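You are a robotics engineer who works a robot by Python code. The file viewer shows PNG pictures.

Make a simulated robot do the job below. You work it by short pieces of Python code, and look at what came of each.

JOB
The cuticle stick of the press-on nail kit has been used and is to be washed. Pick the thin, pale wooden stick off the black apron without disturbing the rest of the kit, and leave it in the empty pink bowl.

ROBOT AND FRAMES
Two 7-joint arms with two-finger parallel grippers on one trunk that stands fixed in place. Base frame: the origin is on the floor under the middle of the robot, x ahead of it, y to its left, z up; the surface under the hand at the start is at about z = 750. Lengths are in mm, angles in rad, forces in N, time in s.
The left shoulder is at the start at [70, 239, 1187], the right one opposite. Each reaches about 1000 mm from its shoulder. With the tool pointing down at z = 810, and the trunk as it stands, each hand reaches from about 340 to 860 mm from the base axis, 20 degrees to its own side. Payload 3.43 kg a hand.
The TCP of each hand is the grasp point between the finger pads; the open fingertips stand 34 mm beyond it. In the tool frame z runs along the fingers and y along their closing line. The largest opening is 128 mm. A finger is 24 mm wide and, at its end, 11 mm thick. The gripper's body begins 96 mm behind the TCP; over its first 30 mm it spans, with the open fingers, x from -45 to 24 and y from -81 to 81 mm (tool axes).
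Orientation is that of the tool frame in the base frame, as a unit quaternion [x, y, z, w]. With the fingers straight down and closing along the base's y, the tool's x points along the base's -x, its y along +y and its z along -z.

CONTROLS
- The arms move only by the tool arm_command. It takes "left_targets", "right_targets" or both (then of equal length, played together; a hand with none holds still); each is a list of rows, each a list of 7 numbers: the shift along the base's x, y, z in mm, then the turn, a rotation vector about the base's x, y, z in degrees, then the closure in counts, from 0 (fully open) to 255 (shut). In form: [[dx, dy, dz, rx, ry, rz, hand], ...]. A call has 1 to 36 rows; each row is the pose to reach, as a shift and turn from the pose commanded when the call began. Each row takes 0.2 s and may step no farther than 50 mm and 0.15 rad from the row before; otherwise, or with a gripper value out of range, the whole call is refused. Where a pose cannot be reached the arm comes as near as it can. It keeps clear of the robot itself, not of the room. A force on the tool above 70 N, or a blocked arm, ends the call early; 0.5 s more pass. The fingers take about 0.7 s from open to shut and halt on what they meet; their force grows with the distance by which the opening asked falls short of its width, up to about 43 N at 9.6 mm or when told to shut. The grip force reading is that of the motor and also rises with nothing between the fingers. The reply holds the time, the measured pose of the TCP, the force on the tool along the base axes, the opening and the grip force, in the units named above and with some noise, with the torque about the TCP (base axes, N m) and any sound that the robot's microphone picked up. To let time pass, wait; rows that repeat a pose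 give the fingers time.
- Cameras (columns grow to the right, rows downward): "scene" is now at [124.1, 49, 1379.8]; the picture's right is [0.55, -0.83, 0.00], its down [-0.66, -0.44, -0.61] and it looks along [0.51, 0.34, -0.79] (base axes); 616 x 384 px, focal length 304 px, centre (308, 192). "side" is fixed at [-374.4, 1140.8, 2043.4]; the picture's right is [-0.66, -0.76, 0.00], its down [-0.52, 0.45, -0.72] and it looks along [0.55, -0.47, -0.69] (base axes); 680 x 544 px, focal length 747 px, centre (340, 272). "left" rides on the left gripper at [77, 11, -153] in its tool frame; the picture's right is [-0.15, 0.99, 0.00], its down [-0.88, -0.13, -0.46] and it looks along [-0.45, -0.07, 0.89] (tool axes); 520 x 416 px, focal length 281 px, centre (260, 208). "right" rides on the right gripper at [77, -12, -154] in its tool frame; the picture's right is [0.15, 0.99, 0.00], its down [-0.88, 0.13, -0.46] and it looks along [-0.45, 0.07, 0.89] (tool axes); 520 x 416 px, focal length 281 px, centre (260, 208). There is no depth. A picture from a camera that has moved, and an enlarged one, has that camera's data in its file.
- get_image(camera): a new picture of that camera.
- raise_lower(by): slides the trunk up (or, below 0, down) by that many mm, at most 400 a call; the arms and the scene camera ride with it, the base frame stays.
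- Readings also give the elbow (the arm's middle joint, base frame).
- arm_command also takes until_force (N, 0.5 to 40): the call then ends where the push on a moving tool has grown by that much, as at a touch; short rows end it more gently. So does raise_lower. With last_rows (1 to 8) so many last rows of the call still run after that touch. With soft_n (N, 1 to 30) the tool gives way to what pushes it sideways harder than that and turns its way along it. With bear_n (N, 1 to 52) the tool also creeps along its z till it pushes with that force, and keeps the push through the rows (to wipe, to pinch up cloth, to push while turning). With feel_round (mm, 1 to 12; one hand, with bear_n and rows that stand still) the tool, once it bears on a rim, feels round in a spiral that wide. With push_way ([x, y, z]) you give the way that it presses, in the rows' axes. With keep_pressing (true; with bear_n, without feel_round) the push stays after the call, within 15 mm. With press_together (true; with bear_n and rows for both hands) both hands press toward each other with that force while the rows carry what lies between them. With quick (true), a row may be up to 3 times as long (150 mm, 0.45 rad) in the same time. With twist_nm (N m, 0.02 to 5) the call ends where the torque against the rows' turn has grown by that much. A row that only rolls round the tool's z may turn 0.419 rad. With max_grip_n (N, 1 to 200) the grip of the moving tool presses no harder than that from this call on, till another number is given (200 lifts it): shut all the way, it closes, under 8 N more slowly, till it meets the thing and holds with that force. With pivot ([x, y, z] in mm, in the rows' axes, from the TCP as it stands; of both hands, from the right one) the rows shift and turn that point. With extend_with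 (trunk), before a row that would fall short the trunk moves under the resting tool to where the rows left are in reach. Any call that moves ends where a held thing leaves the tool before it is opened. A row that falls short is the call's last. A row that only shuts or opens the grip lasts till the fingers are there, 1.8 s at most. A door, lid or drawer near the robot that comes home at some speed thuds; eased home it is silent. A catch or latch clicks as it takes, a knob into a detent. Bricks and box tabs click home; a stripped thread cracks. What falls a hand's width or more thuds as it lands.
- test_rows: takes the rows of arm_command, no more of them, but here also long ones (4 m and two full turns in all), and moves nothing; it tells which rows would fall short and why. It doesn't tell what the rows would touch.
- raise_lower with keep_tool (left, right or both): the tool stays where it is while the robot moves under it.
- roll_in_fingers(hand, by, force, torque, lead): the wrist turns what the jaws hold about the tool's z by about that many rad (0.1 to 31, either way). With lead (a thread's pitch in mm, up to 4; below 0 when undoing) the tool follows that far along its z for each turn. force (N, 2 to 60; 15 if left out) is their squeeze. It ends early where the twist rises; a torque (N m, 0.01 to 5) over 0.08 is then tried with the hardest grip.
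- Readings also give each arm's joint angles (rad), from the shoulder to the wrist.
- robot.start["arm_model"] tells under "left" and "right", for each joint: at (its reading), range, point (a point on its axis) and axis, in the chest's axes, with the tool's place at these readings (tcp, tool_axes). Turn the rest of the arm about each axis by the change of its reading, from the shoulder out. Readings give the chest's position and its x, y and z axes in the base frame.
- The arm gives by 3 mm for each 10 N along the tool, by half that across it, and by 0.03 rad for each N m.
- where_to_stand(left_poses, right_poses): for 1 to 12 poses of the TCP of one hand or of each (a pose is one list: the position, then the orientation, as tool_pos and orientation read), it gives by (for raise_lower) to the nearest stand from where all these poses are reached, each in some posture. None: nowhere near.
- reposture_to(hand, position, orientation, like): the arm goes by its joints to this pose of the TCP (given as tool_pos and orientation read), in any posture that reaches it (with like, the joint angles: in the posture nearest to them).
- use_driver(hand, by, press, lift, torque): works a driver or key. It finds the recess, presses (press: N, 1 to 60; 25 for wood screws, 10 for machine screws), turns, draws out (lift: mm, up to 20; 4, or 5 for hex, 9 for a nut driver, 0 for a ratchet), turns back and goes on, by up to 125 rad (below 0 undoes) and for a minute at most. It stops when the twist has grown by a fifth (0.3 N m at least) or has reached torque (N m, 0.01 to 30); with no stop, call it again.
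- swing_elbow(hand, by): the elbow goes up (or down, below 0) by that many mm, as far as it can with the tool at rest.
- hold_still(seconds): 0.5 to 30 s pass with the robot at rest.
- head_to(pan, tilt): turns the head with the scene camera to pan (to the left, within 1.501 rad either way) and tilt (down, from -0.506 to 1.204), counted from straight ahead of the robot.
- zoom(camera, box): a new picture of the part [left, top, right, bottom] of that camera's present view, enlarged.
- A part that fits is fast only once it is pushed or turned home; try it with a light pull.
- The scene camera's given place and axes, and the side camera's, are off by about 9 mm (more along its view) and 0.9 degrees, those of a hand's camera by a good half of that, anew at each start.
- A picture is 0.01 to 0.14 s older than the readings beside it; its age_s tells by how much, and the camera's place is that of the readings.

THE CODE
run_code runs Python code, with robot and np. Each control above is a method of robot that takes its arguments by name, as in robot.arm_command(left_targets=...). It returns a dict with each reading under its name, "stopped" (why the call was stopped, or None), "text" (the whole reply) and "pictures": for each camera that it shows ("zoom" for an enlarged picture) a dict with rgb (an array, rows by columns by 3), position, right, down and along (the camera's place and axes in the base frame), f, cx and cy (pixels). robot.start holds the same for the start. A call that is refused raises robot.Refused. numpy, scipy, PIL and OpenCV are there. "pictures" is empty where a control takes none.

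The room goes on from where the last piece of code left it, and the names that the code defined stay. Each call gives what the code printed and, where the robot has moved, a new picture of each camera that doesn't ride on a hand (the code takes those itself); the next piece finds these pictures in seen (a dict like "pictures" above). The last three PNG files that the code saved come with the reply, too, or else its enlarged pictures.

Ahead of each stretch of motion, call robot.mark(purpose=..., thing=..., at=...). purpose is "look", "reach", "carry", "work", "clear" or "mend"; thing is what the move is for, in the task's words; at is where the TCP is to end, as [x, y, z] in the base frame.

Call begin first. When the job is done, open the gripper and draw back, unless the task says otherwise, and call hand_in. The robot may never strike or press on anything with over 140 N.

Request:
begin()

```text
The code runs in /workdir/runs/start0.
clock: 0.0
left_tool_pos: [401.3, 574.6, 1065.7]
left_orientation: [0.0, 1.0, 0.0, -0.001]
left_contact_force: [-0.2, -0.8, -0.4]
left_wrist_torque: [0.01, -0.02, -0.03]
left_width: 128.1
left_gripper_force: 0.0
left_joint angles: [0.326, 1.812, -0.202, 1.979, 1.831, -1.599, 0.349]
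left_elbow: [67.3, 657.0, 1287.9]
right_tool_pos: [673.0, 59.9, 1032.6]
right_orientation: [-0.001, 1.0, 0.0, 0.0]
right_contact_force: [-0.4, 0.4, -0.6]
right_wrist_torque: [0.0, 0.0, 0.01]
right_width: 128.1
right_gripper_force: 0.0
right_joint angles: [1.435, -0.016, -1.051, 1.183, 1.22, -1.986, 1.087]
right_elbow: [496.2, -202.7, 1145.7]
trunk travel left (down, up): [-667.0, 273.0]
chest position: [4.6, 3.4, 1186.9]
chest axes: [[1.0, -0.0002, -0.0035], [0.0002, 1.0, -0.0024], [0.0035, 0.0024, 1.0]]
head pan, tilt: [0.585, 0.909]
at 0 s; pictures: scene, side
```

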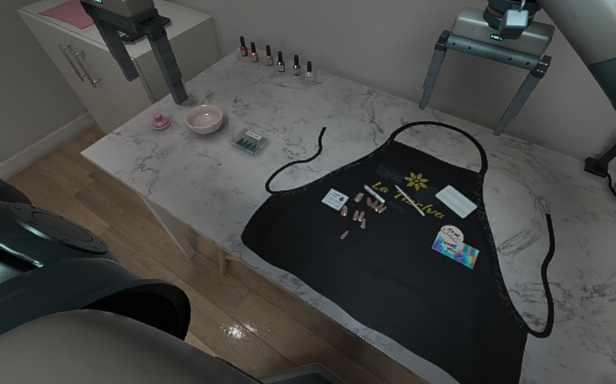

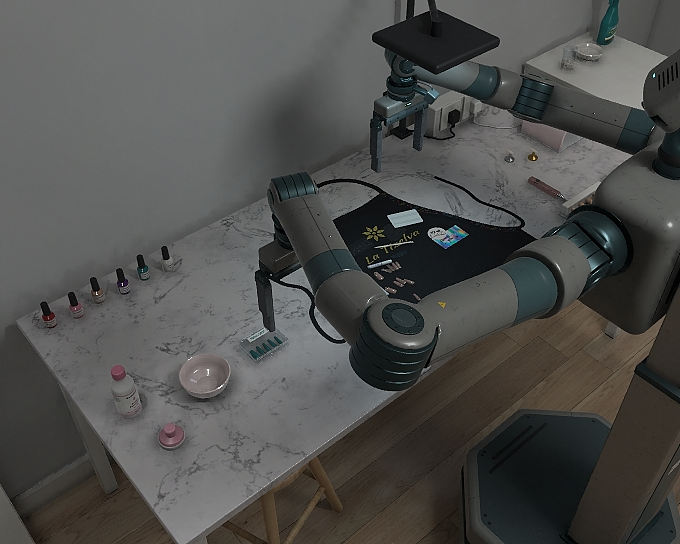

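```python
from PIL import Image
print(robot.start.keys())
for k,v in robot.start['pictures'].items():
    print(k,{a:b for a,b in v.items() if a!='rgb'})
def save(p,name,scale=1):
    im=Image.fromarray(np.asarray(p['rgb']).astype(np.uint8))
    if scale!=1: im=im.resize((int(im.width*scale),int(im.height*scale)),Image.LANCZOS)
    im.save(name)
z1=robot.zoom(camera='scene',box=[350,160,470,240])['pictures']['zoom']
z2=robot.zoom(camera='side',box=[345,205,445,285])['pictures']['zoom']
z3=robot.zoom(camera='side',box=[100,310,300,470])['pictures']['zoom']
for i,z in enumerate([z1,z2,z3]):
    print({a:b for a,b in z.items() if a!='rgb'}, z['rgb'].shape)
    save(z,f'z{i}.png')
```

```text
dict_keys(['stopped', 'text', 'clock', 'left_tool_pos', 'left_orientation', 'left_contact_force', 'left_wrist_torque', 'left_width', 'left_gripper_force', 'left_joint angles', 'left_elbow', 'right_tool_pos', 'right_orientation', 'right_contact_force', 'right_wrist_torque', 'right_width', 'right_gripper_force', 'right_joint angles', 'right_elbow', 'trunk travel left (down, up)', 'chest position', 'chest axes', 'head pan, tilt', 'pictures', 'arm_model'])
scene {'position': array([ 124.1,   49. , 1379.8]), 'right': array([ 5.511e-01, -8.345e-01,  1.000e-04]), 'down': array([-0.6604, -0.4362, -0.6113]), 'along': array([ 0.5102,  0.3368, -0.7914]), 'f': 304.5, 'cx': 308.0, 'cy': 192.0, 'age_s': 0.031}
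right {'position': array([ 594.1,   50.7, 1186.1]), 'right': array([-0.1466,  0.9892, -0.0014]), 'down': array([0.8804, 0.1311, 0.4558]), 'along': array([ 0.4511,  0.0656, -0.8901]), 'f': 281.1, 'cx': 260.0, 'cy': 208.0, 'age_s': 0.052}
left {'position': array([ 324.3,  586.1, 1220. ]), 'right': array([ 1.469e-01,  9.892e-01, -7.000e-04]), 'down': array([ 0.8809, -0.1305,  0.4548]), 'along': array([ 0.4498, -0.0674, -0.8906]), 'f': 281.1, 'cx': 260.0, 'cy': 208.0, 'age_s': 0.05}
side {'position': array([-374.4, 1140.8, 2043.4]), 'right': array([-0.6556, -0.7551,  0.    ]), 'down': array([-0.5227,  0.4538, -0.7217]), 'along': array([ 0.545 , -0.4732, -0.6922]), 'f': 747.3, 'cx': 340.0, 'cy': 272.0, 'age_s': 0.066}
{'position': array([ 124.1,   49. , 1379.8]), 'right': array([ 5.511e-01, -8.345e-01,  1.000e-04]), 'down': array([-0.6604, -0.4362, -0.6113]), 'along': array([ 0.5102,  0.3368, -0.7914]), 'f': 1461.5, 'cx': -181.6, 'cy': 153.6, 'age_s': 0.031} (384, 616, 3)
{'position': array([-374.4, 1140.8, 2043.4]), 'right': array([-0.6556, -0.7551,  0.    ]), 'down': array([-0.5227,  0.4538, -0.7217]), 'along': array([ 0.545 , -0.4732, -0.6922]), 'f': 5081.7, 'cx': -34.0, 'cy': 455.6, 'age_s': 0.066} (544, 680, 3)
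{'position': array([-374.4, 1140.8, 2043.4]), 'right': array([-0.6556, -0.7551,  0.    ]), 'down': array([-0.5227,  0.4538, -0.7217]), 'along': array([ 0.545 , -0.4732, -0.6922]), 'f': 2540.9, 'cx': 816.0, 'cy': -129.2, 'age_s': 0.066} (544, 680, 3)
at 0 s; pictures: z0.png, z1.png, z2.png
```

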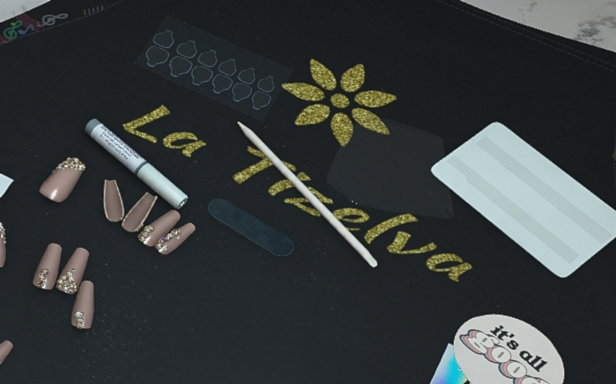

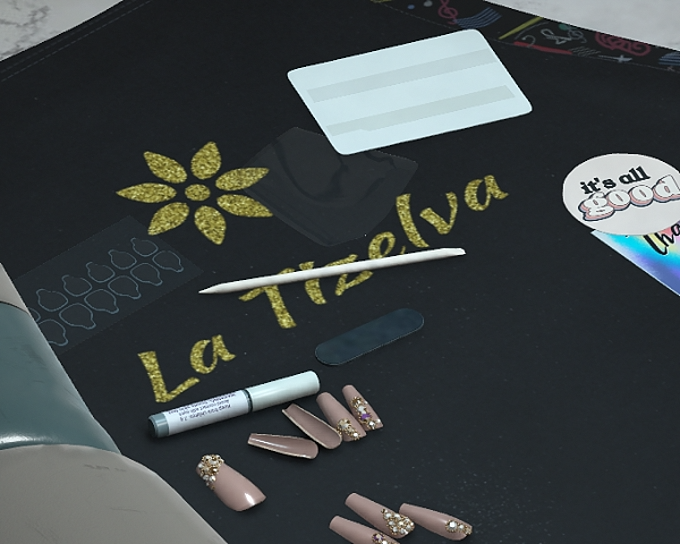

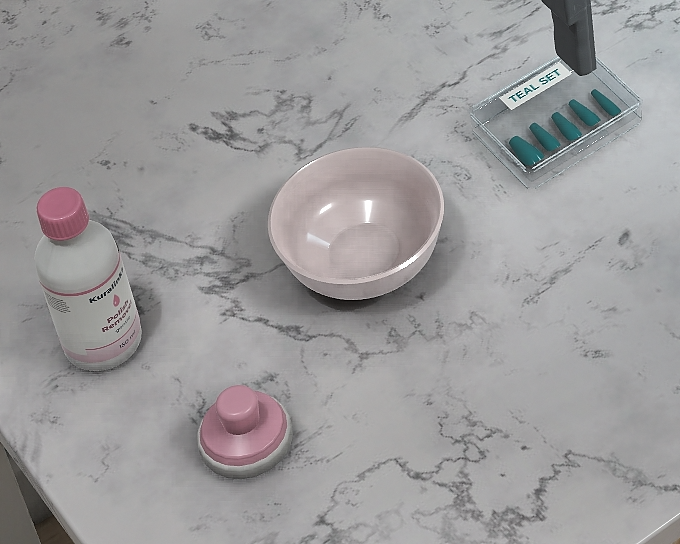

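```python
def ray(p,u,v):
    d=np.array(p['along'])+np.array(p['right'])*(u-p['cx'])/p['f']+np.array(p['down'])*(v-p['cy'])/p['f']
    return np.array(p['position'],float),d/np.linalg.norm(d)
def onz(p,u,v,z):
    o,d=ray(p,u,v); return o+d*(z-o[2])/d[2]
def tri(*rs):
    A=np.zeros((3,3));b=np.zeros(3)
    for o,d in rs:
        M=np.eye(3)-np.outer(d,d);A+=M;b+=M@o
    x=np.linalg.solve(A,b)
    return x,[round(float(np.linalg.norm(np.cross(x-o,d))),1) for o,d in rs]
def proj(p,X):
    d=np.array(X,float)-p['position'];a=d@p['along']
    return np.array([p['cx']+p['f']*(d@p['right'])/a,p['cy']+p['f']*(d@p['down'])/a])
np.set_printoptions(precision=1,suppress=True)
for n,a,b in [('tip',(238,122),(199,292)),('flat',(376,266),(465,251)),('flower',(339,101),(197,192)),('file1',(210,204),(316,356)),('file2',(293,251),(424,316))]:
    print(n,tri(ray(z1,*a),ray(z2,*b)),onz(z1,*a,753),onz(z2,*b,753))
save(robot.start['pictures']['right'],'r.png',2)
save(robot.start['pictures']['left'],'l.png',2)
z4=robot.zoom(camera='scene',box=[140,85,280,165])['pictures']['zoom'];save(z4,'z4.png')
```

```text
tip (array([656.5, 133.7, 760.1]), [8.5, 8.5]) [674.  134.9 753. ] [651.4 133.1 753. ]
flat (array([610.2,  38.2, 756.7]), [9.0, 9.0]) [624.8  37.7 753. ] [601.8  40.2 753. ]
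flower (array([700.2,  94. , 759.9]), [9.0, 9.0]) [719.1  94.  753. ] [694.4  94.2 753. ]
file1 (array([602.1, 123.9, 756.9]), [7.0, 7.0]) [614.1 124.7 753. ] [596.3 124.4 753. ]
file2 (array([594.5,  76.5, 757.3]), [9.7, 9.7]) [610.1  76.7 753. ] [585.7  78.1 753. ]
at 0 s; pictures: r.png, l.png, z4.png
```

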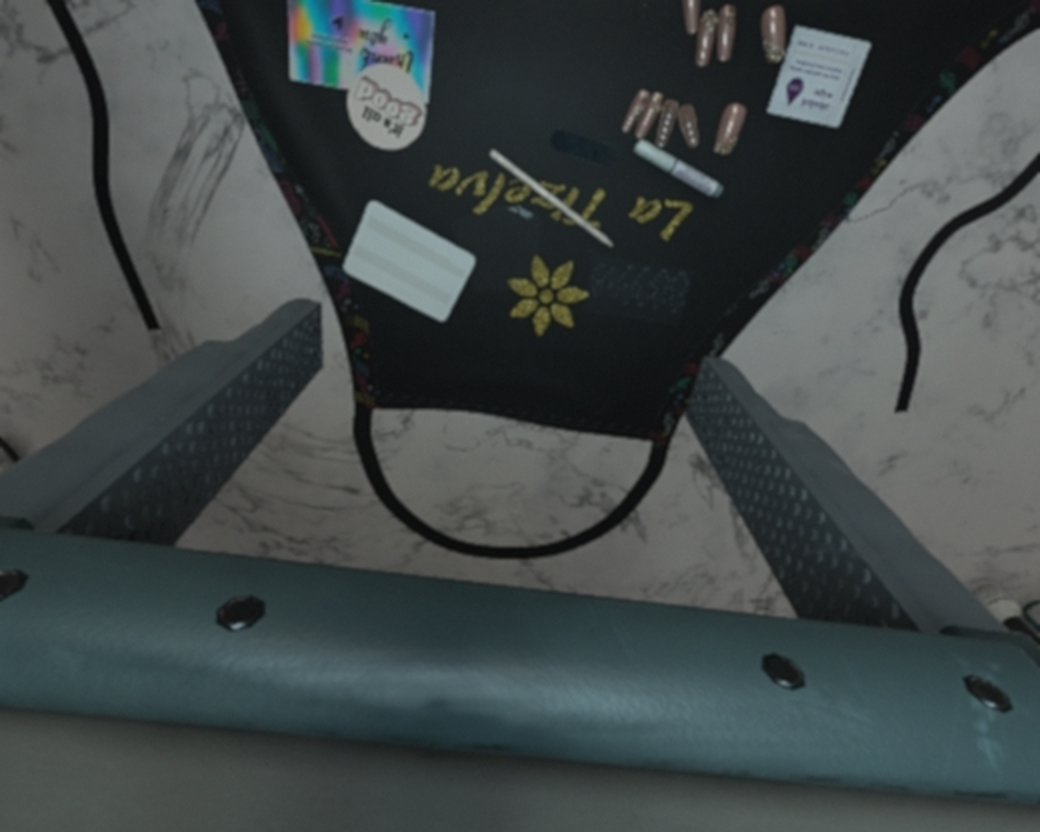

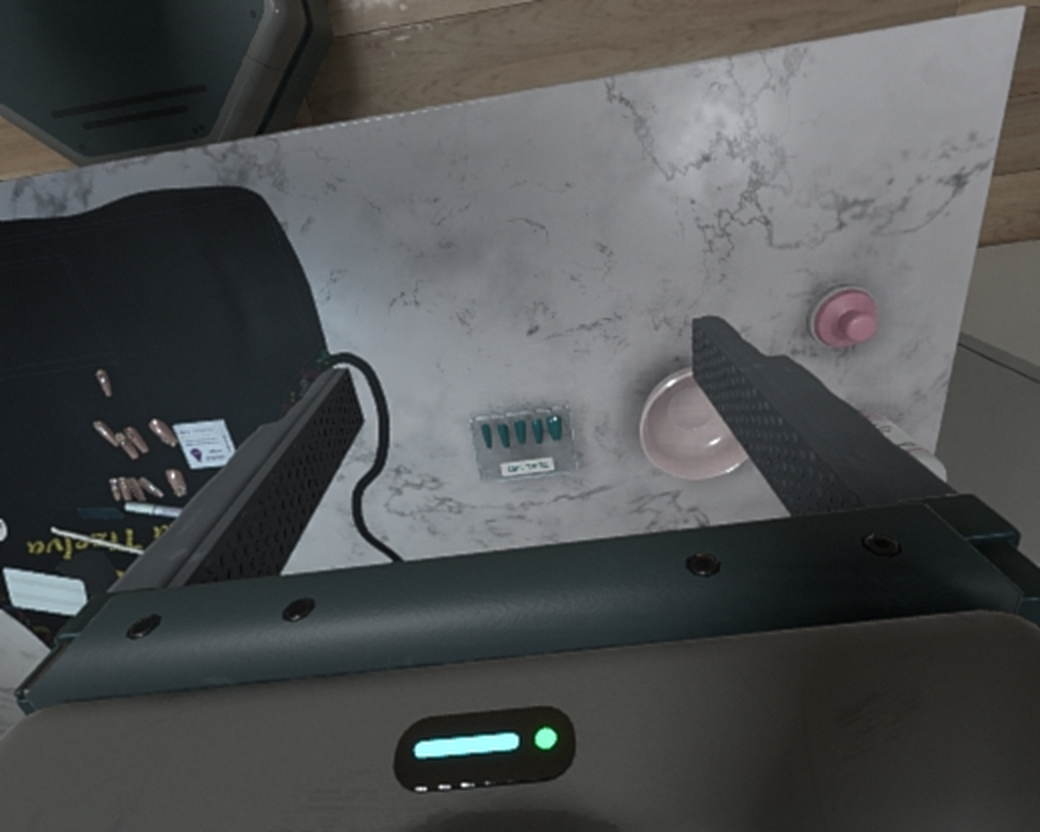

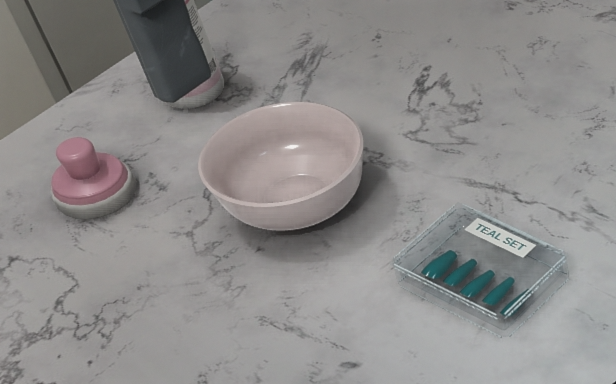

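```python
z5=robot.zoom(camera='right',box=[215,45,365,165])['pictures']['zoom'];save(z5,'z5.png',2)
z6=robot.zoom(camera='left',box=[300,130,475,270])['pictures']['zoom'];save(z6,'z6.png',2)
z7=robot.zoom(camera='left',box=[0,195,125,295])['pictures']['zoom'];save(z7,'z7.png',2)
```

```text
at 0 s; pictures: z5.png, z6.png, z7.png
```

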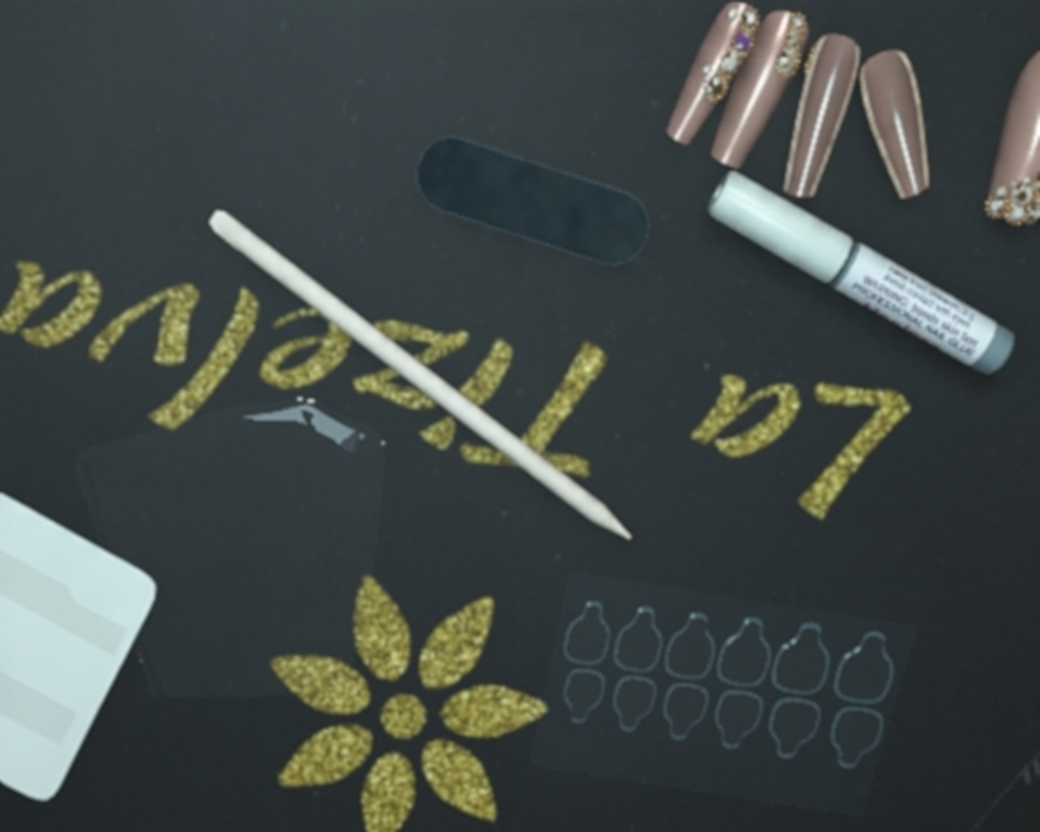

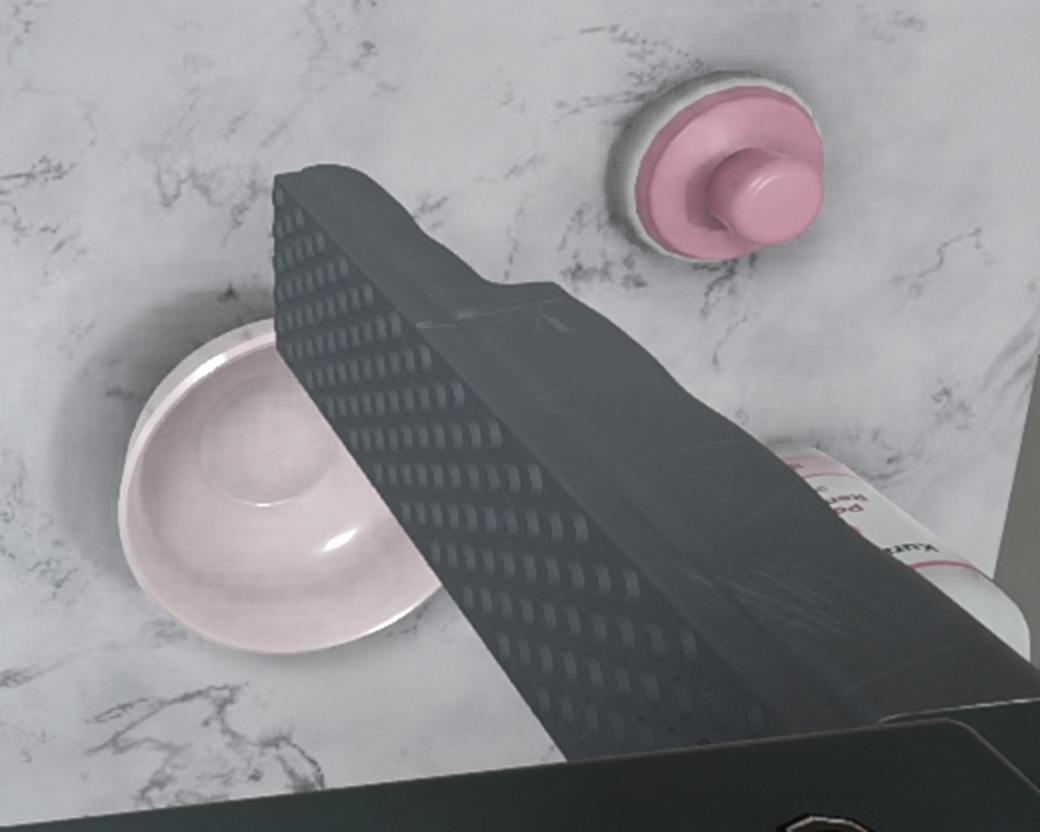

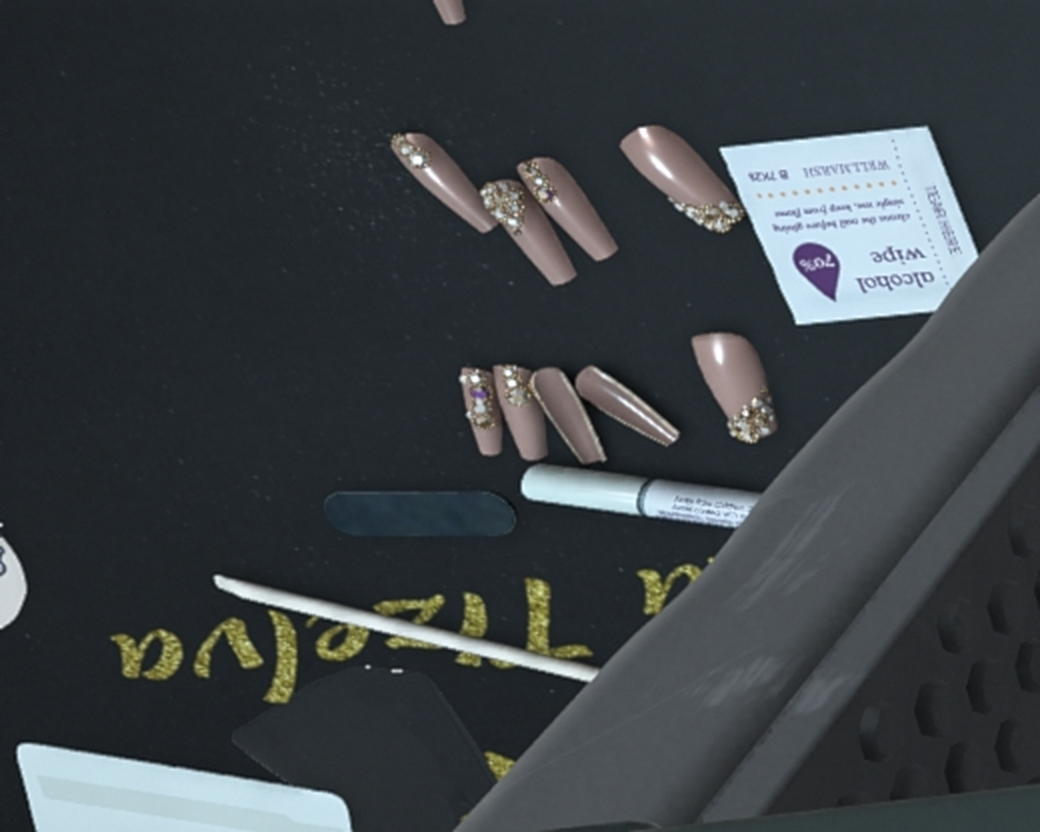

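```python
h=lambda u,v:(u/2,v/2)
print('flat',tri(ray(z5,*h(213,215)),ray(z7,*h(214,580))), tri(ray(z5,*h(213,215)),ray(z7,*h(214,580)),ray(z1,376,266),ray(z2,465,251)))
print('tip',tri(ray(z5,*h(632,539)),ray(z1,238,122),ray(z2,199,292)))
print('T base',tri(ray(z5,*h(595,347)),ray(z7,*h(537,580))))
print('l top',tri(ray(z5,*h(160,424)),ray(z7,*h(277,700))))
for n,uv in [('flat',(213,215)),('tip',(632,539)),('file a',(417,175)),('file b',(649,228)),('fileedge',(440,213)),('fileedge',(605,265)),('film',(385,440)),('film',(345,405)),('film',(300,398)),('tabs',(570,572)),('flower',(403,716))]:
    print(n,onz(z5,*h(*uv),753))
# bowl rim
from scipy.optimize import least_squares
rim3=[(268,222),(290,178),(325,155),(365,147),(410,157),(436,180),(444,208),(432,243),(400,270),(350,285),(305,276),(278,252)]
rim4=[(199,165),(215,134),(250,110),(298,102),(340,112),(363,142),(350,172),(315,195),(262,207),(218,196)]
rim6=[h(*q) for q in [(119,510),(135,440),(185,370),(270,330),(140,580),(200,634),(285,654),(370,634),(435,592)]]
def circ(P):
    P=np.array(P)[:,:2];A=np.c_[2*P,np.ones(len(P))];s=np.linalg.lstsq(A,(P**2).sum(1),rcond=None)[0]
    r=np.sqrt(s[2]+s[0]**2+s[1]**2);return s[:2],round(r,1),round(np.std(np.linalg.norm(P-s[:2],axis=1)),2)
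for z in (785,795,805):
    print(z,[circ([onz(p,*q,z) for q in R]) for p,R in ((z3,rim3),(z4,rim4),(z6,rim6))])
for z in (752,756,760):
    print('bottom',z,circ([onz(z6,*h(*q),z) for q in [(201,445),(215,485),(262,505),(310,492),(222,395),(270,374)]]),circ([onz(z3,*q,z) for q in [(329,255),(340,232),(366,222),(390,230),(399,250)]]))
print(robot.start['arm_model'])
```

```text
flat (array([618.6,  35.7, 744.4]), [7.4, 7.4]) (array([617.1,  36. , 748.1]), [6.3, 8.8, 9.2, 10.1])
tip (array([660.1, 131.5, 756.2]), [2.2, 8.6, 8.9])
T base (array([631.1, 118.2, 744.3]), [6.5, 6.5])
l top (array([660.5,  28.8, 741.3]), [6.6, 6.6])
flat [611.8  32.6 753. ]
tip [661.4 130.  753. ]
file a [598.6  72.  753. ]
file b [601.2 119.9 753. ]
fileedge [604.7  77.7 753. ]
fileedge [609.2 112.6 753. ]
film [649.2  73.9 753. ]
film [643.5  64.4 753. ]
film [643.6  54.9 753. ]
tabs [670.3 118.2 753. ]
flower [706.9  87.5 753. ]
785 [(array([570.4, 702. ]), np.float64(54.5), np.float64(0.35)), (array([577.3, 729.7]), np.float64(56.1), np.float64(0.84)), (array([577.3, 711. ]), np.float64(55.7), np.float64(0.58))]
795 [(array([562.9, 705.5]), np.float64(54.1), np.float64(0.34)), (array([569.6, 718.3]), np.float64(55.2), np.float64(0.82)), (array([571.5, 708.1]), np.float64(54.5), np.float64(0.56))]
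805 [(array([555.4, 709. ]), np.float64(53.6), np.float64(0.34)), (array([562. , 706.8]), np.float64(54.2), np.float64(0.81)), (array([565.7, 705.3]), np.float64(53.2), np.float64(0.55))]
bottom 752 (array([575.7, 710.1]), np.float64(23.1), np.float64(0.35)) (array([568., 703.]), np.float64(22.1), np.float64(0.28))
bottom 756 (array([573.6, 709.1]), np.float64(23.0), np.float64(0.35)) (array([565.1, 704.4]), np.float64(22.0), np.float64(0.28))
bottom 760 (array([571.4, 708. ]), np.float64(22.8), np.float64(0.34)) (array([562.2, 705.7]), np.float64(22.0), np.float64(0.28))
{'left': {'at': [0.3255, 1.81165, -0.20159, 1.97833, 1.8305, -1.59802, 0.34819], 'range': [[-1.15192, 2.96706], [-0.40143, 2.56563], [-2.56563, 2.56563], [0.03491, 2.51327], [-2.86234, 2.86234], [-2.00713, 2.00713], [-3.00197, 3.00197]], 'point': [[65.8, 160.4, 1.0], [65.8, 236.6, 1.2], [55.9, 361.3, 30.5], [65.1, 653.9, 103.2], [176.8, 646.9, 115.1], [391.9, 568.8, 122.3], [392.2, 569.0, 67.3]], 'axis': [[0.0, -1.0, -0.0024], [0.9464, -0.0008, 0.3231], [0.0771, -0.9706, -0.2281], [0.1179, 0.236, -0.9646], [-0.9395, 0.3412, -0.0314], [-0.3412, -0.94, -0.0055], [-0.0058, -0.0037, 1.0]], 'slides': [False, False, False, False, False, False, False], 'tcp': [393.2, 569.6, -113.7], 'tool_axes': [[-1.0, 0.0, -0.0058], [0.0, 1.0, 0.0037], [0.0058, 0.0037, -1.0]]}, 'right': {'at': [1.43414, -0.01658, -1.05139, 1.18403, 1.21981, -1.98653, 1.08821], 'range': [[-1.15192, 2.96706], [-0.40143, 2.56563], [-2.56563, 2.56563], [0.03491, 2.51327], [-2.86234, 2.86234], [-2.00713, 2.00713], [-3.00197, 3.00197]], 'point': [[65.8, -166.2, 0.2], [65.8, -242.3, 0.0], [193.2, -240.2, -17.0], [492.1, -206.8, -40.7], [566.8, -129.8, -6.7], [663.3, 55.4, 87.0], [663.7, 55.6, 32.0]], 'axis': [[0.0, -1.0, -0.0024], [-0.1328, 0.0024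, -0.9911], [0.991, 0.0169, -0.1327], [0.1234, -0.4985, 0.8581], [0.4217, 0.8091, 0.4093], [0.886, -0.4638, 0.0039], [0.0062, 0.0035, -1.0]], 'slides': [False, False, False, False, False, False, False], 'tcp': [664.8, 56.2, -149.0], 'tool_axes': [[-1.0, -0.0004, -0.0062], [-0.0004, 1.0, 0.0035], [0.0062, 0.0035, -1.0]]}}
at 0 s; pictures: none, as the robot has not moved
```

```python
a=robot.zoom(camera='side',box=[340,0,600,208])['pictures']['zoom'];save(a,'a.png',1.5)
b=robot.zoom(camera='scene',box=[400,0,616,240])['pictures']['zoom'];save(b,'b.png',1.5)
c=robot.zoom(camera='right',box=[235,62,322,132])['pictures']['zoom']
im=np.clip((c['rgb'].astype(float)-25)*4,0,255).astype(np.uint8);Image.fromarray(im).resize((1040,832),Image.LANCZOS).save('c.png')
```

```text
at 0 s; pictures: a.png, b.png, c.png
```

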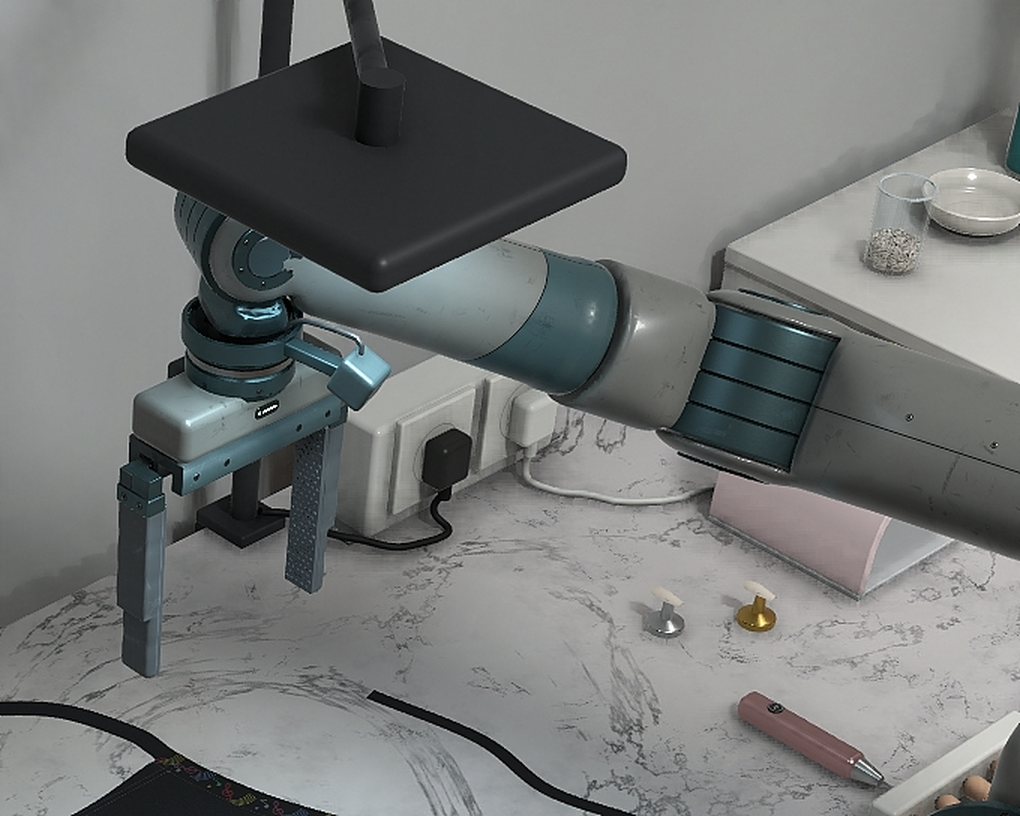

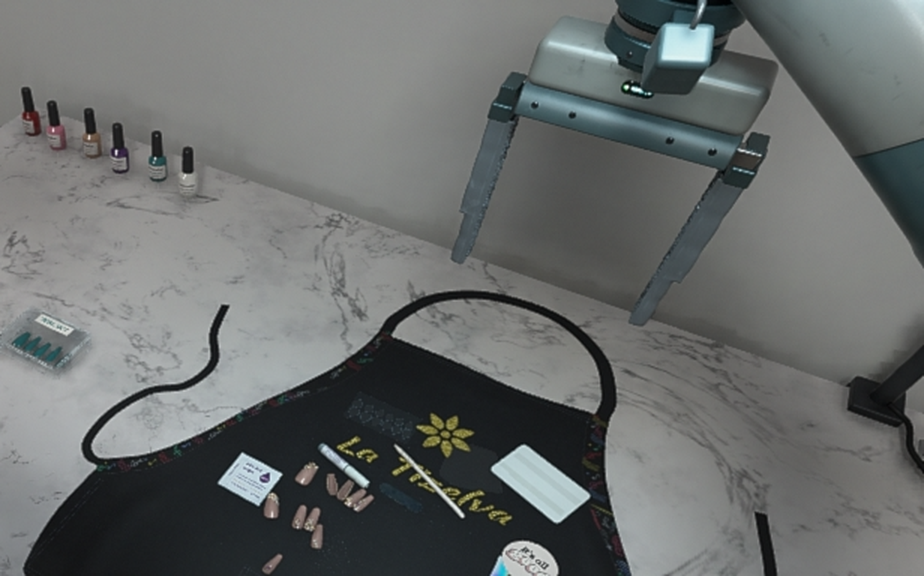

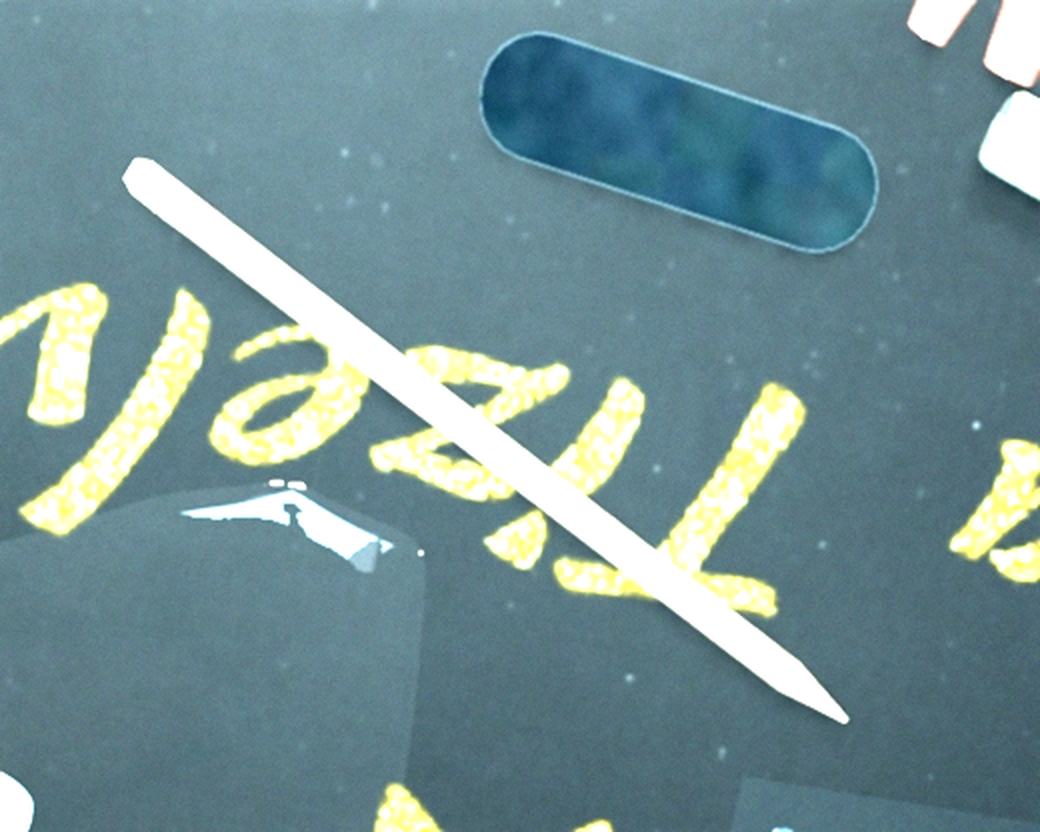

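```python
g=lambda u,v:(u/1.5,v/1.5)
for z in (1300,1350,1400,1450,1500,1550):
    P=[onz(a,*g(*q),z) for q in [(127,135),(382,265),(626,152),(385,36)]]
    print(z,P,np.linalg.norm(P[0]-P[1]).round(),np.linalg.norm(P[1]-P[2]).round())
print('lamp base',onz(a,*g(243,520),765),onz(b,*g(885,398),765))
print('uv lamp',onz(a,*g(862,598),750),onz(a,*g(712,518),750))
print('socket',onz(a,*g(365,540),750))
A=onz(c,*h(130,166),754);B=onz(c,*h(848,721),754)
u=(B-A)/np.linalg.norm(B-A);n=np.array([u[1],-u[0],0]);print(A,B,np.linalg.norm(B-A),np.degrees(np.arctan2(u[1],u[0])))
for nm,q in [('film',(422,552)),('film',(424,580)),('film',(420,640)),('film',(310,487)),('file',(510,155)),('file',(800,250)),('tabs',(745,778)),('edge1',(600,507)),('edge2',(576,537))]:
    X=onz(c,*h(*q),753)-A;print(nm,round(X@u,1),round(X@n,1))
```

```text
1300 [array([ 722.5,   96.3, 1300. ]), array([ 531. ,   95.4, 1300. ]), array([ 530.2,  -94.8, 1300. ]), array([ 715.6, -100.5, 1300. ])] 191.0 190.0
1350 [array([ 648.7,  166.5, 1350. ]), array([ 470.1,  165.7, 1350. ]), array([ 469.3,  -11.7, 1350. ]), array([ 642.2,  -17. , 1350. ])] 179.0 177.0
1400 [array([ 574.9,  236.8, 1400. ]), array([ 409.2,  236. , 1400. ]), array([ 408.5,   71.4, 1400. ]), array([ 568.9,   66.5, 1400. ])] 166.0 165.0
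1450 [array([ 501.2,  307. , 1450. ]), array([ 348.3,  306.3, 1450. ]), array([ 347.7,  154.5, 1450. ]), array([ 495.6,  150. , 1450. ])] 153.0 152.0
1500 [array([ 427.4,  377.3, 1500. ]), array([ 287.4,  376.6, 1500. ]), array([ 286.8,  237.6, 1500. ]), array([ 422.3,  233.5, 1500. ])] 140.0 139.0
1550 [array([ 353.6,  447.5, 1550. ]), array([ 226.5,  447. , 1550. ]), array([ 226. ,  320.7, 1550. ]), array([ 349.,  317., 1550.])] 127.0 126.0
lamp base [ 974.3 -281.9  765. ] [1035.3 -304.9  765. ]
uv lamp [ 603.1 -581.2  750. ] [ 748.7 -581.1  750. ]
socket [ 907.3 -351.2  750. ]
[611.7  32.5 754. ] [661.2 129.7 754. ] 109.00360687449525 62.996750781247826
film 53.5 14.9
film 55.6 17.4
film 59.5 23.4
film 37.8 16.7
file 35.6 -26.7
file 69.8 -38.6
tabs 103.1 13.1
edge1 68.1 -2.0
edge2 67.9 2.5
at 0 s; pictures: none, as the robot has not moved
```

```python
from scipy.spatial.transform import Rotation as R
ss=lambda t:(lambda x:x*x*(3-2*x))(np.clip(t,0,1))
G=A+u*72;print(G)
L0=np.array(robot.start['left_tool_pos']);R0=np.array(robot.start['right_tool_pos'])
P1=np.array([G[0],G[1],835.]);N=22
Lr=[];Rr=[]
for i in range(1,N+1):
    t=i/N;d=P1-L0
    s=ss(t/0.92)
    Lr.append([d[0]*s,d[1]*s,d[2]*ss(t),0,0,63*s,227*float(ss(t/0.7))])
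    s=ss(t/0.55)
    Rr.append([-45*s,-240*s,-10*s,0,0,0,0])
Lr=np.array(Lr).tolist();Rr=np.array(Rr).tolist()
print(np.linalg.norm(np.diff(np.array(Lr)[:,:3],axis=0),axis=1).max())
print(robot.test_rows(left_targets=Lr,right_targets=Rr)['text'])
yaw=R.from_rotvec([0,0,63],degrees=True)
tilt=R.from_rotvec(n*36,degrees=True);print(tilt.apply(u)*100)
rv=(tilt*yaw).as_rotvec(degrees=True)
rows=[list(P1-L0)+[0,0,63,227],list(np.array([G[0],G[1],785])-L0)+[0,0,63,227],list(np.array([G[0],G[1],880])-L0)+[0,0,63,227],list(np.array([570,720,890])-L0)+list(rv)+[227],list(np.array([570,720,825])-L0)+list(rv)+[227]]
print(robot.test_rows(left_targets=np.array(rows).tolist(),right_targets=[Rr[-1]]*5)['text'])
f1=robot.zoom(camera='left',box=[135,165,222,235])['pictures']['zoom']
f2=robot.zoom(camera='left',box=[310,140,397,210])['pictures']['zoom']
def saveb(p,name,gam=0.55,scale=2):
    im=(255*(p['rgb']/255.)**gam).astype(np.uint8);im=Image.fromarray(im);im.resize((im.width*scale,im.height*scale),Image.LANCZOS).save(name)
saveb(f1,'f1.png');saveb(f2,'f2.png')
```

```text
[644.4  96.7 754. ]
42.6380969583113
left hand would fall short: row 14, 15, 16, 17, 18, 19, 20, 21, 22 (row 14: joint 1, 2 at its end (1 is at the shoulder); short by 8.0 mm and 0.017 rad; the last pose is in reach with the trunk moved by 150.0 mm; with extend_with the robot looks for a place from which the rows are in reach)
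[36.7 72.1 58.8]
every row is in reach
at 0 s; pictures: scene, side, f1.png, f2.png
```

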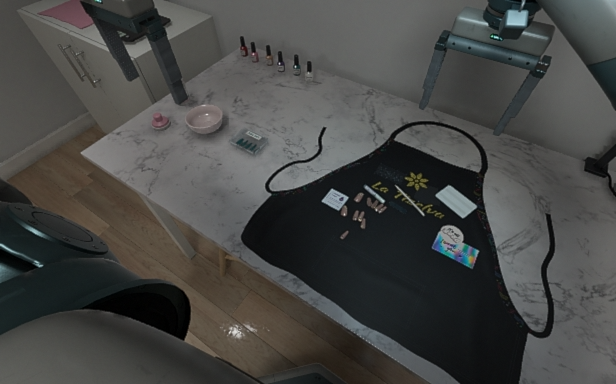

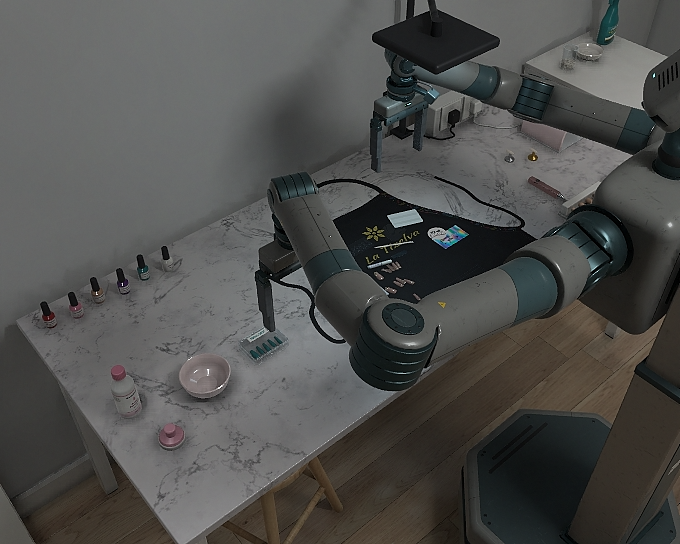

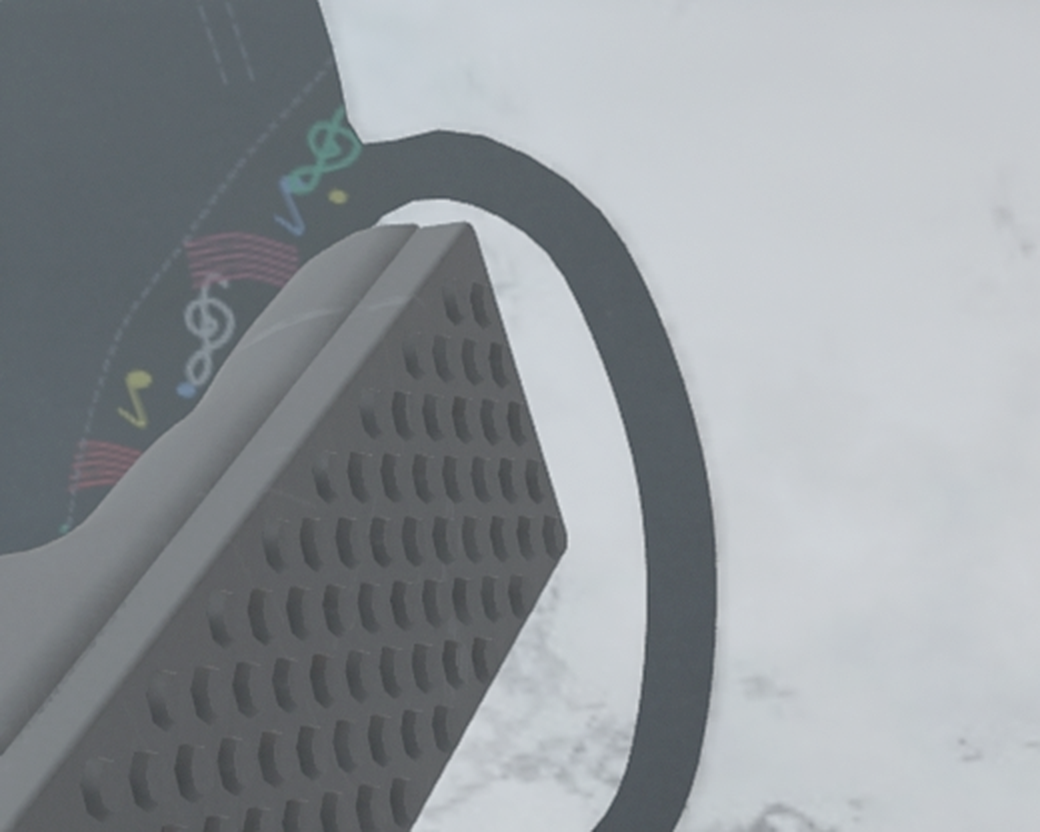

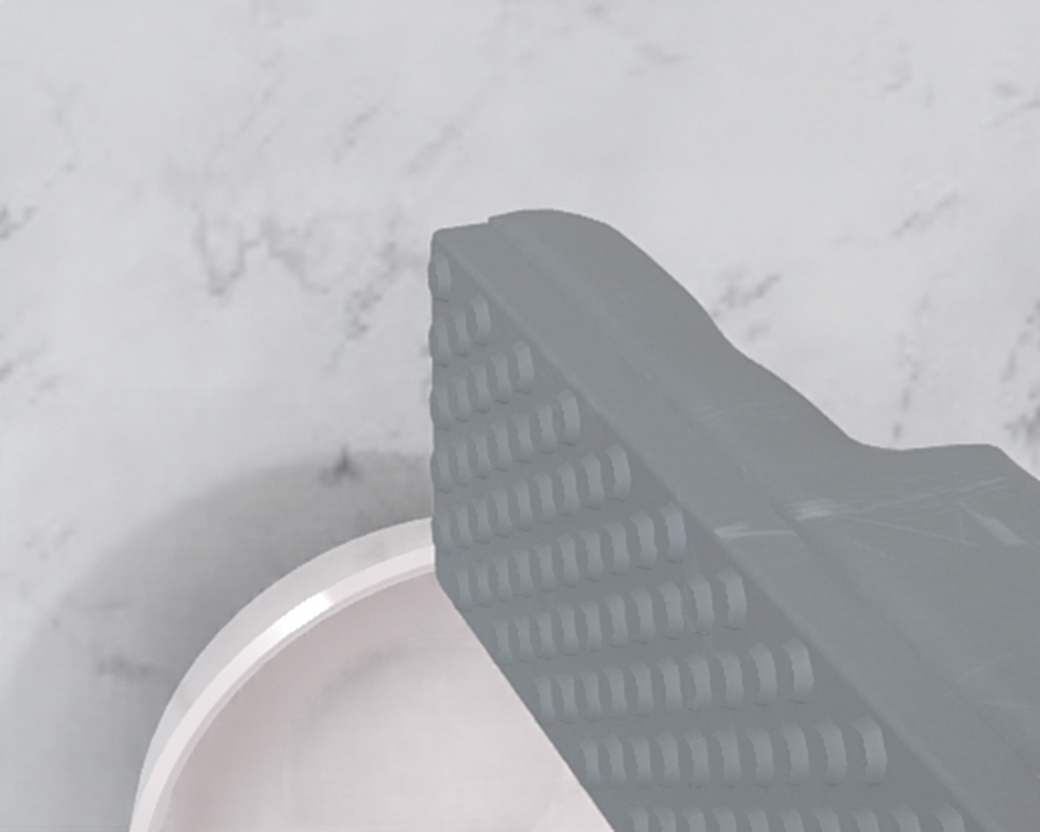

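```python
def mk(N,tz,txy0,txy1,tyaw0=0,tyaw1=1,zfrac=1):
    Lr=[];Rr=[]
    for i in range(1,N+1):
        t=i/N;d=P1-L0
        s=ss((t-txy0)/(txy1-txy0))
        Lr.append([d[0]*s,d[1]*s,d[2]*(zfrac*ss(t/tz)+(1-zfrac)*ss((t-0.5)/0.5)),0,0,63*ss((t-tyaw0)/(tyaw1-tyaw0)),227*float(ss(t/0.7))])
        s=ss(t/0.55)
        Rr.append([-45*s,-240*s,-10*s,0,0,0,0])
    return np.array(Lr).tolist(),np.array(Rr).tolist()
for args in [(22,1,0,1),(22,0.8,0,1),(22,0.6,0,1),(24,0.5,0,1,0,1,0.75),(26,0.5,0.05,1,0,1,0.75),(26,0.45,0.1,1,0,1,0.75),(30,1,0,0.92),(30,0.5,0,0.95,0,0.95,0.75),(36,1,0,1)]:
    l,r=mk(*args)
    print(args,robot.test_rows(left_targets=l,right_targets=r)['text'][:150])
```

```text
(22, 1, 0, 1) left hand would fall short: row 15, 16, 17, 18, 19, 20, 21, 22 (row 15: joint 1, 2 at its end (1 is at the shoulder); short by 10.0 mm and 0.017 rad; 
(22, 0.8, 0, 1) left hand would fall short: row 15, 16, 17, 18, 19, 20, 21, 22 (row 15: joint 1, 2 at its end (1 is at the shoulder); short by 35.0 mm and 0.07 rad; t
(22, 0.6, 0, 1) left hand would fall short: row 14, 15, 16, 17, 18, 19, 20, 21, 22 (row 14: joint 1, 2 at its end (1 is at the shoulder); short by 21.0 mm and 0.035 r
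(24, 0.5, 0, 1, 0, 1, 0.75) left hand would fall short: row 16, 17, 18, 19, 20, 21, 22, 23, 24 (row 16: joint 1, 2 at its end (1 is at the shoulder); short by 8.0 mm and 0.017 ra
(26, 0.5, 0.05, 1, 0, 1, 0.75) left hand would fall short: row 18, 19, 20, 21, 22, 23, 24, 25, 26 (row 18: joint 1, 2 at its end (1 is at the shoulder); short by 16.0 mm and 0.035 r
(26, 0.45, 0.1, 1, 0, 1, 0.75) every row is in reach
(30, 1, 0, 0.92) left hand would fall short: row 19, 20, 21, 22, 23, 24, 25, 26, 27, 28, 29, 30 (row 19: joint 1, 2 at its end (1 is at the shoulder); short by 6.0 mm 
(30, 0.5, 0, 0.95, 0, 0.95, 0.75) left hand would fall short: row 19, 20, 21, 22, 23, 24, 25, 26, 27, 28, 29, 30 (row 19: joint 1, 2 at its end (1 is at the shoulder); short by 5.0 mm 
(36, 1, 0, 1) left hand would fall short: row 25, 26, 27, 28, 29, 30, 31, 32, 33, 34, 35, 36 (row 25: joint 1, 2 at its end (1 is at the shoulder); short by 19.0 mm
at 0 s; pictures: scene, side
```

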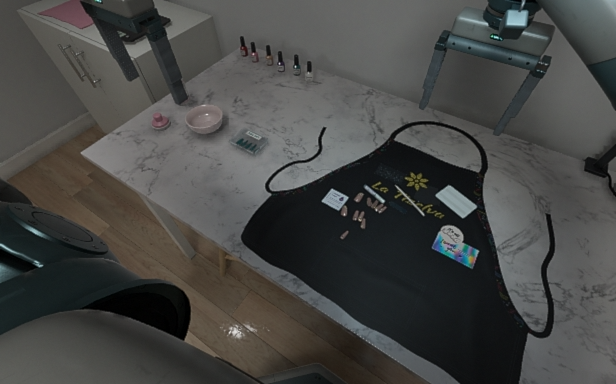

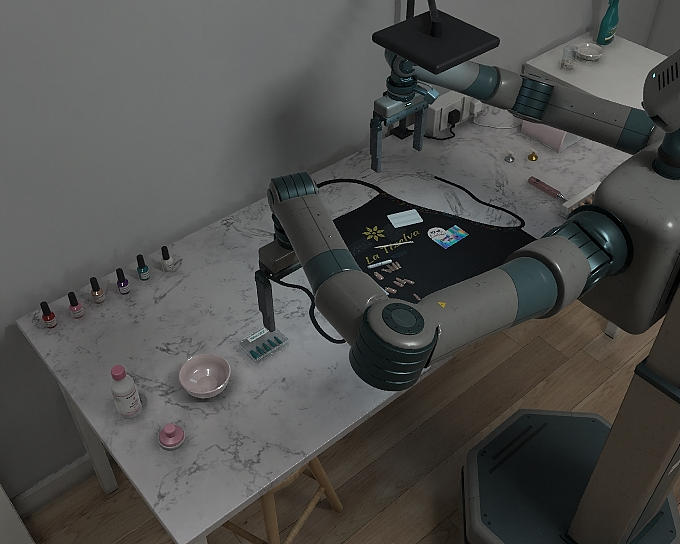

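```python
M=robot.start['arm_model']['left'];CP=np.array(robot.start['chest position']);CA=np.array(robot.start['chest axes']).T
def fk(q):
    Rm=np.eye(3);t=np.zeros(3);pts=[]
    for i in range(7):
        p=np.array(M['point'][i]);pts.append(CP+CA@(Rm@p+t))
        Ri=R.from_rotvec(np.array(M['axis'][i])*(q[i]-M['at'][i])).as_matrix()
        t=t+Rm@(p-Ri@p);Rm=Rm@Ri
    return CP+CA@(Rm@np.array(M['tcp'])+t),CA@Rm@np.array(M['tool_axes']).T,pts
q0=np.array(robot.start['left_joint angles']);print(fk(q0)[0],fk(q0)[2][3])
lo,hi=np.array(M['range']).T
Rdown=R.from_quat([0,1,0,0]);Rg=yaw*Rdown
def ik(P,Rt,ez,qi):
    def f(q):
        p,Rm,pts=fk(q)
        return np.r_[p-P,300*(R.from_matrix(Rm)*Rt.inv()).as_rotvec(),0.1*(pts[3][2]-ez)]
    s=least_squares(f,qi,bounds=(lo,hi));return s.x,s.cost
for ez in (1050,1100,1150,1200):
    q,cst=ik(P1,Rg,ez,[1.2,0.8,-1.2,1.5,1.5,-1.3,1.0])
    print(ez,[round(x,2) for x in q.tolist()],round(cst,2),fk(q)[2][3])
    if ez in(1100,1150):
        for s in np.linspace(0,1,7):
            p,Rm,pts=fk(q0+(q-q0)*s);print('   ',p,'elbow',pts[3],'wrist',pts[5],'tilt',round(np.degrees(np.arccos(-Rm[2,2]))))
    qb,cst=ik(np.array([570,720,825.]),tilt*Rg,ez,q);print('  bowl',[round(x,2) for x in qb.tolist()],round(cst,2),fk(qb)[2][3])
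```

```text
[ 397.1  572.5 1070.5] [  70.1  657.5 1288.4]
1050 [1.21, 0.4, -1.31, 1.52, 1.23, -1.67, 2.16] 0.0 [ 454.2  375.7 1050. ]
  bowl [0.48, 1.21, -0.58, 1.58, 0.63, -1.36, 1.39] 0.0 [ 172.6  634.  1050. ]
1100 [1.35, 0.41, -1.54, 1.52, 1.37, -1.5, 2.21] 0.0 [ 466.1  382.7 1100. ]
code9:23: RuntimeWarning: invalid value encountered in arccos
  p,Rm,pts=fk(q0+(q-q0)*s);print('   ',p,'elbow',pts[3],'wrist',pts[5],'tilt',round(np.degrees(np.arccos(-Rm[2,2]))))
Traceback (most recent call last):
  File "code9", line 23, in <module>
    p,Rm,pts=fk(q0+(q-q0)*s);print('   ',p,'elbow',pts[3],'wrist',pts[5],'tilt',round(np.degrees(np.arccos(-Rm[2,2]))))
                                                                                ~~~~~^^^^^^^^^^^^^^^^^^^^^^^^^^^^^^^^^
ValueError: cannot convert float NaN to integer
at 0 s; pictures: none, as the robot has not moved
```

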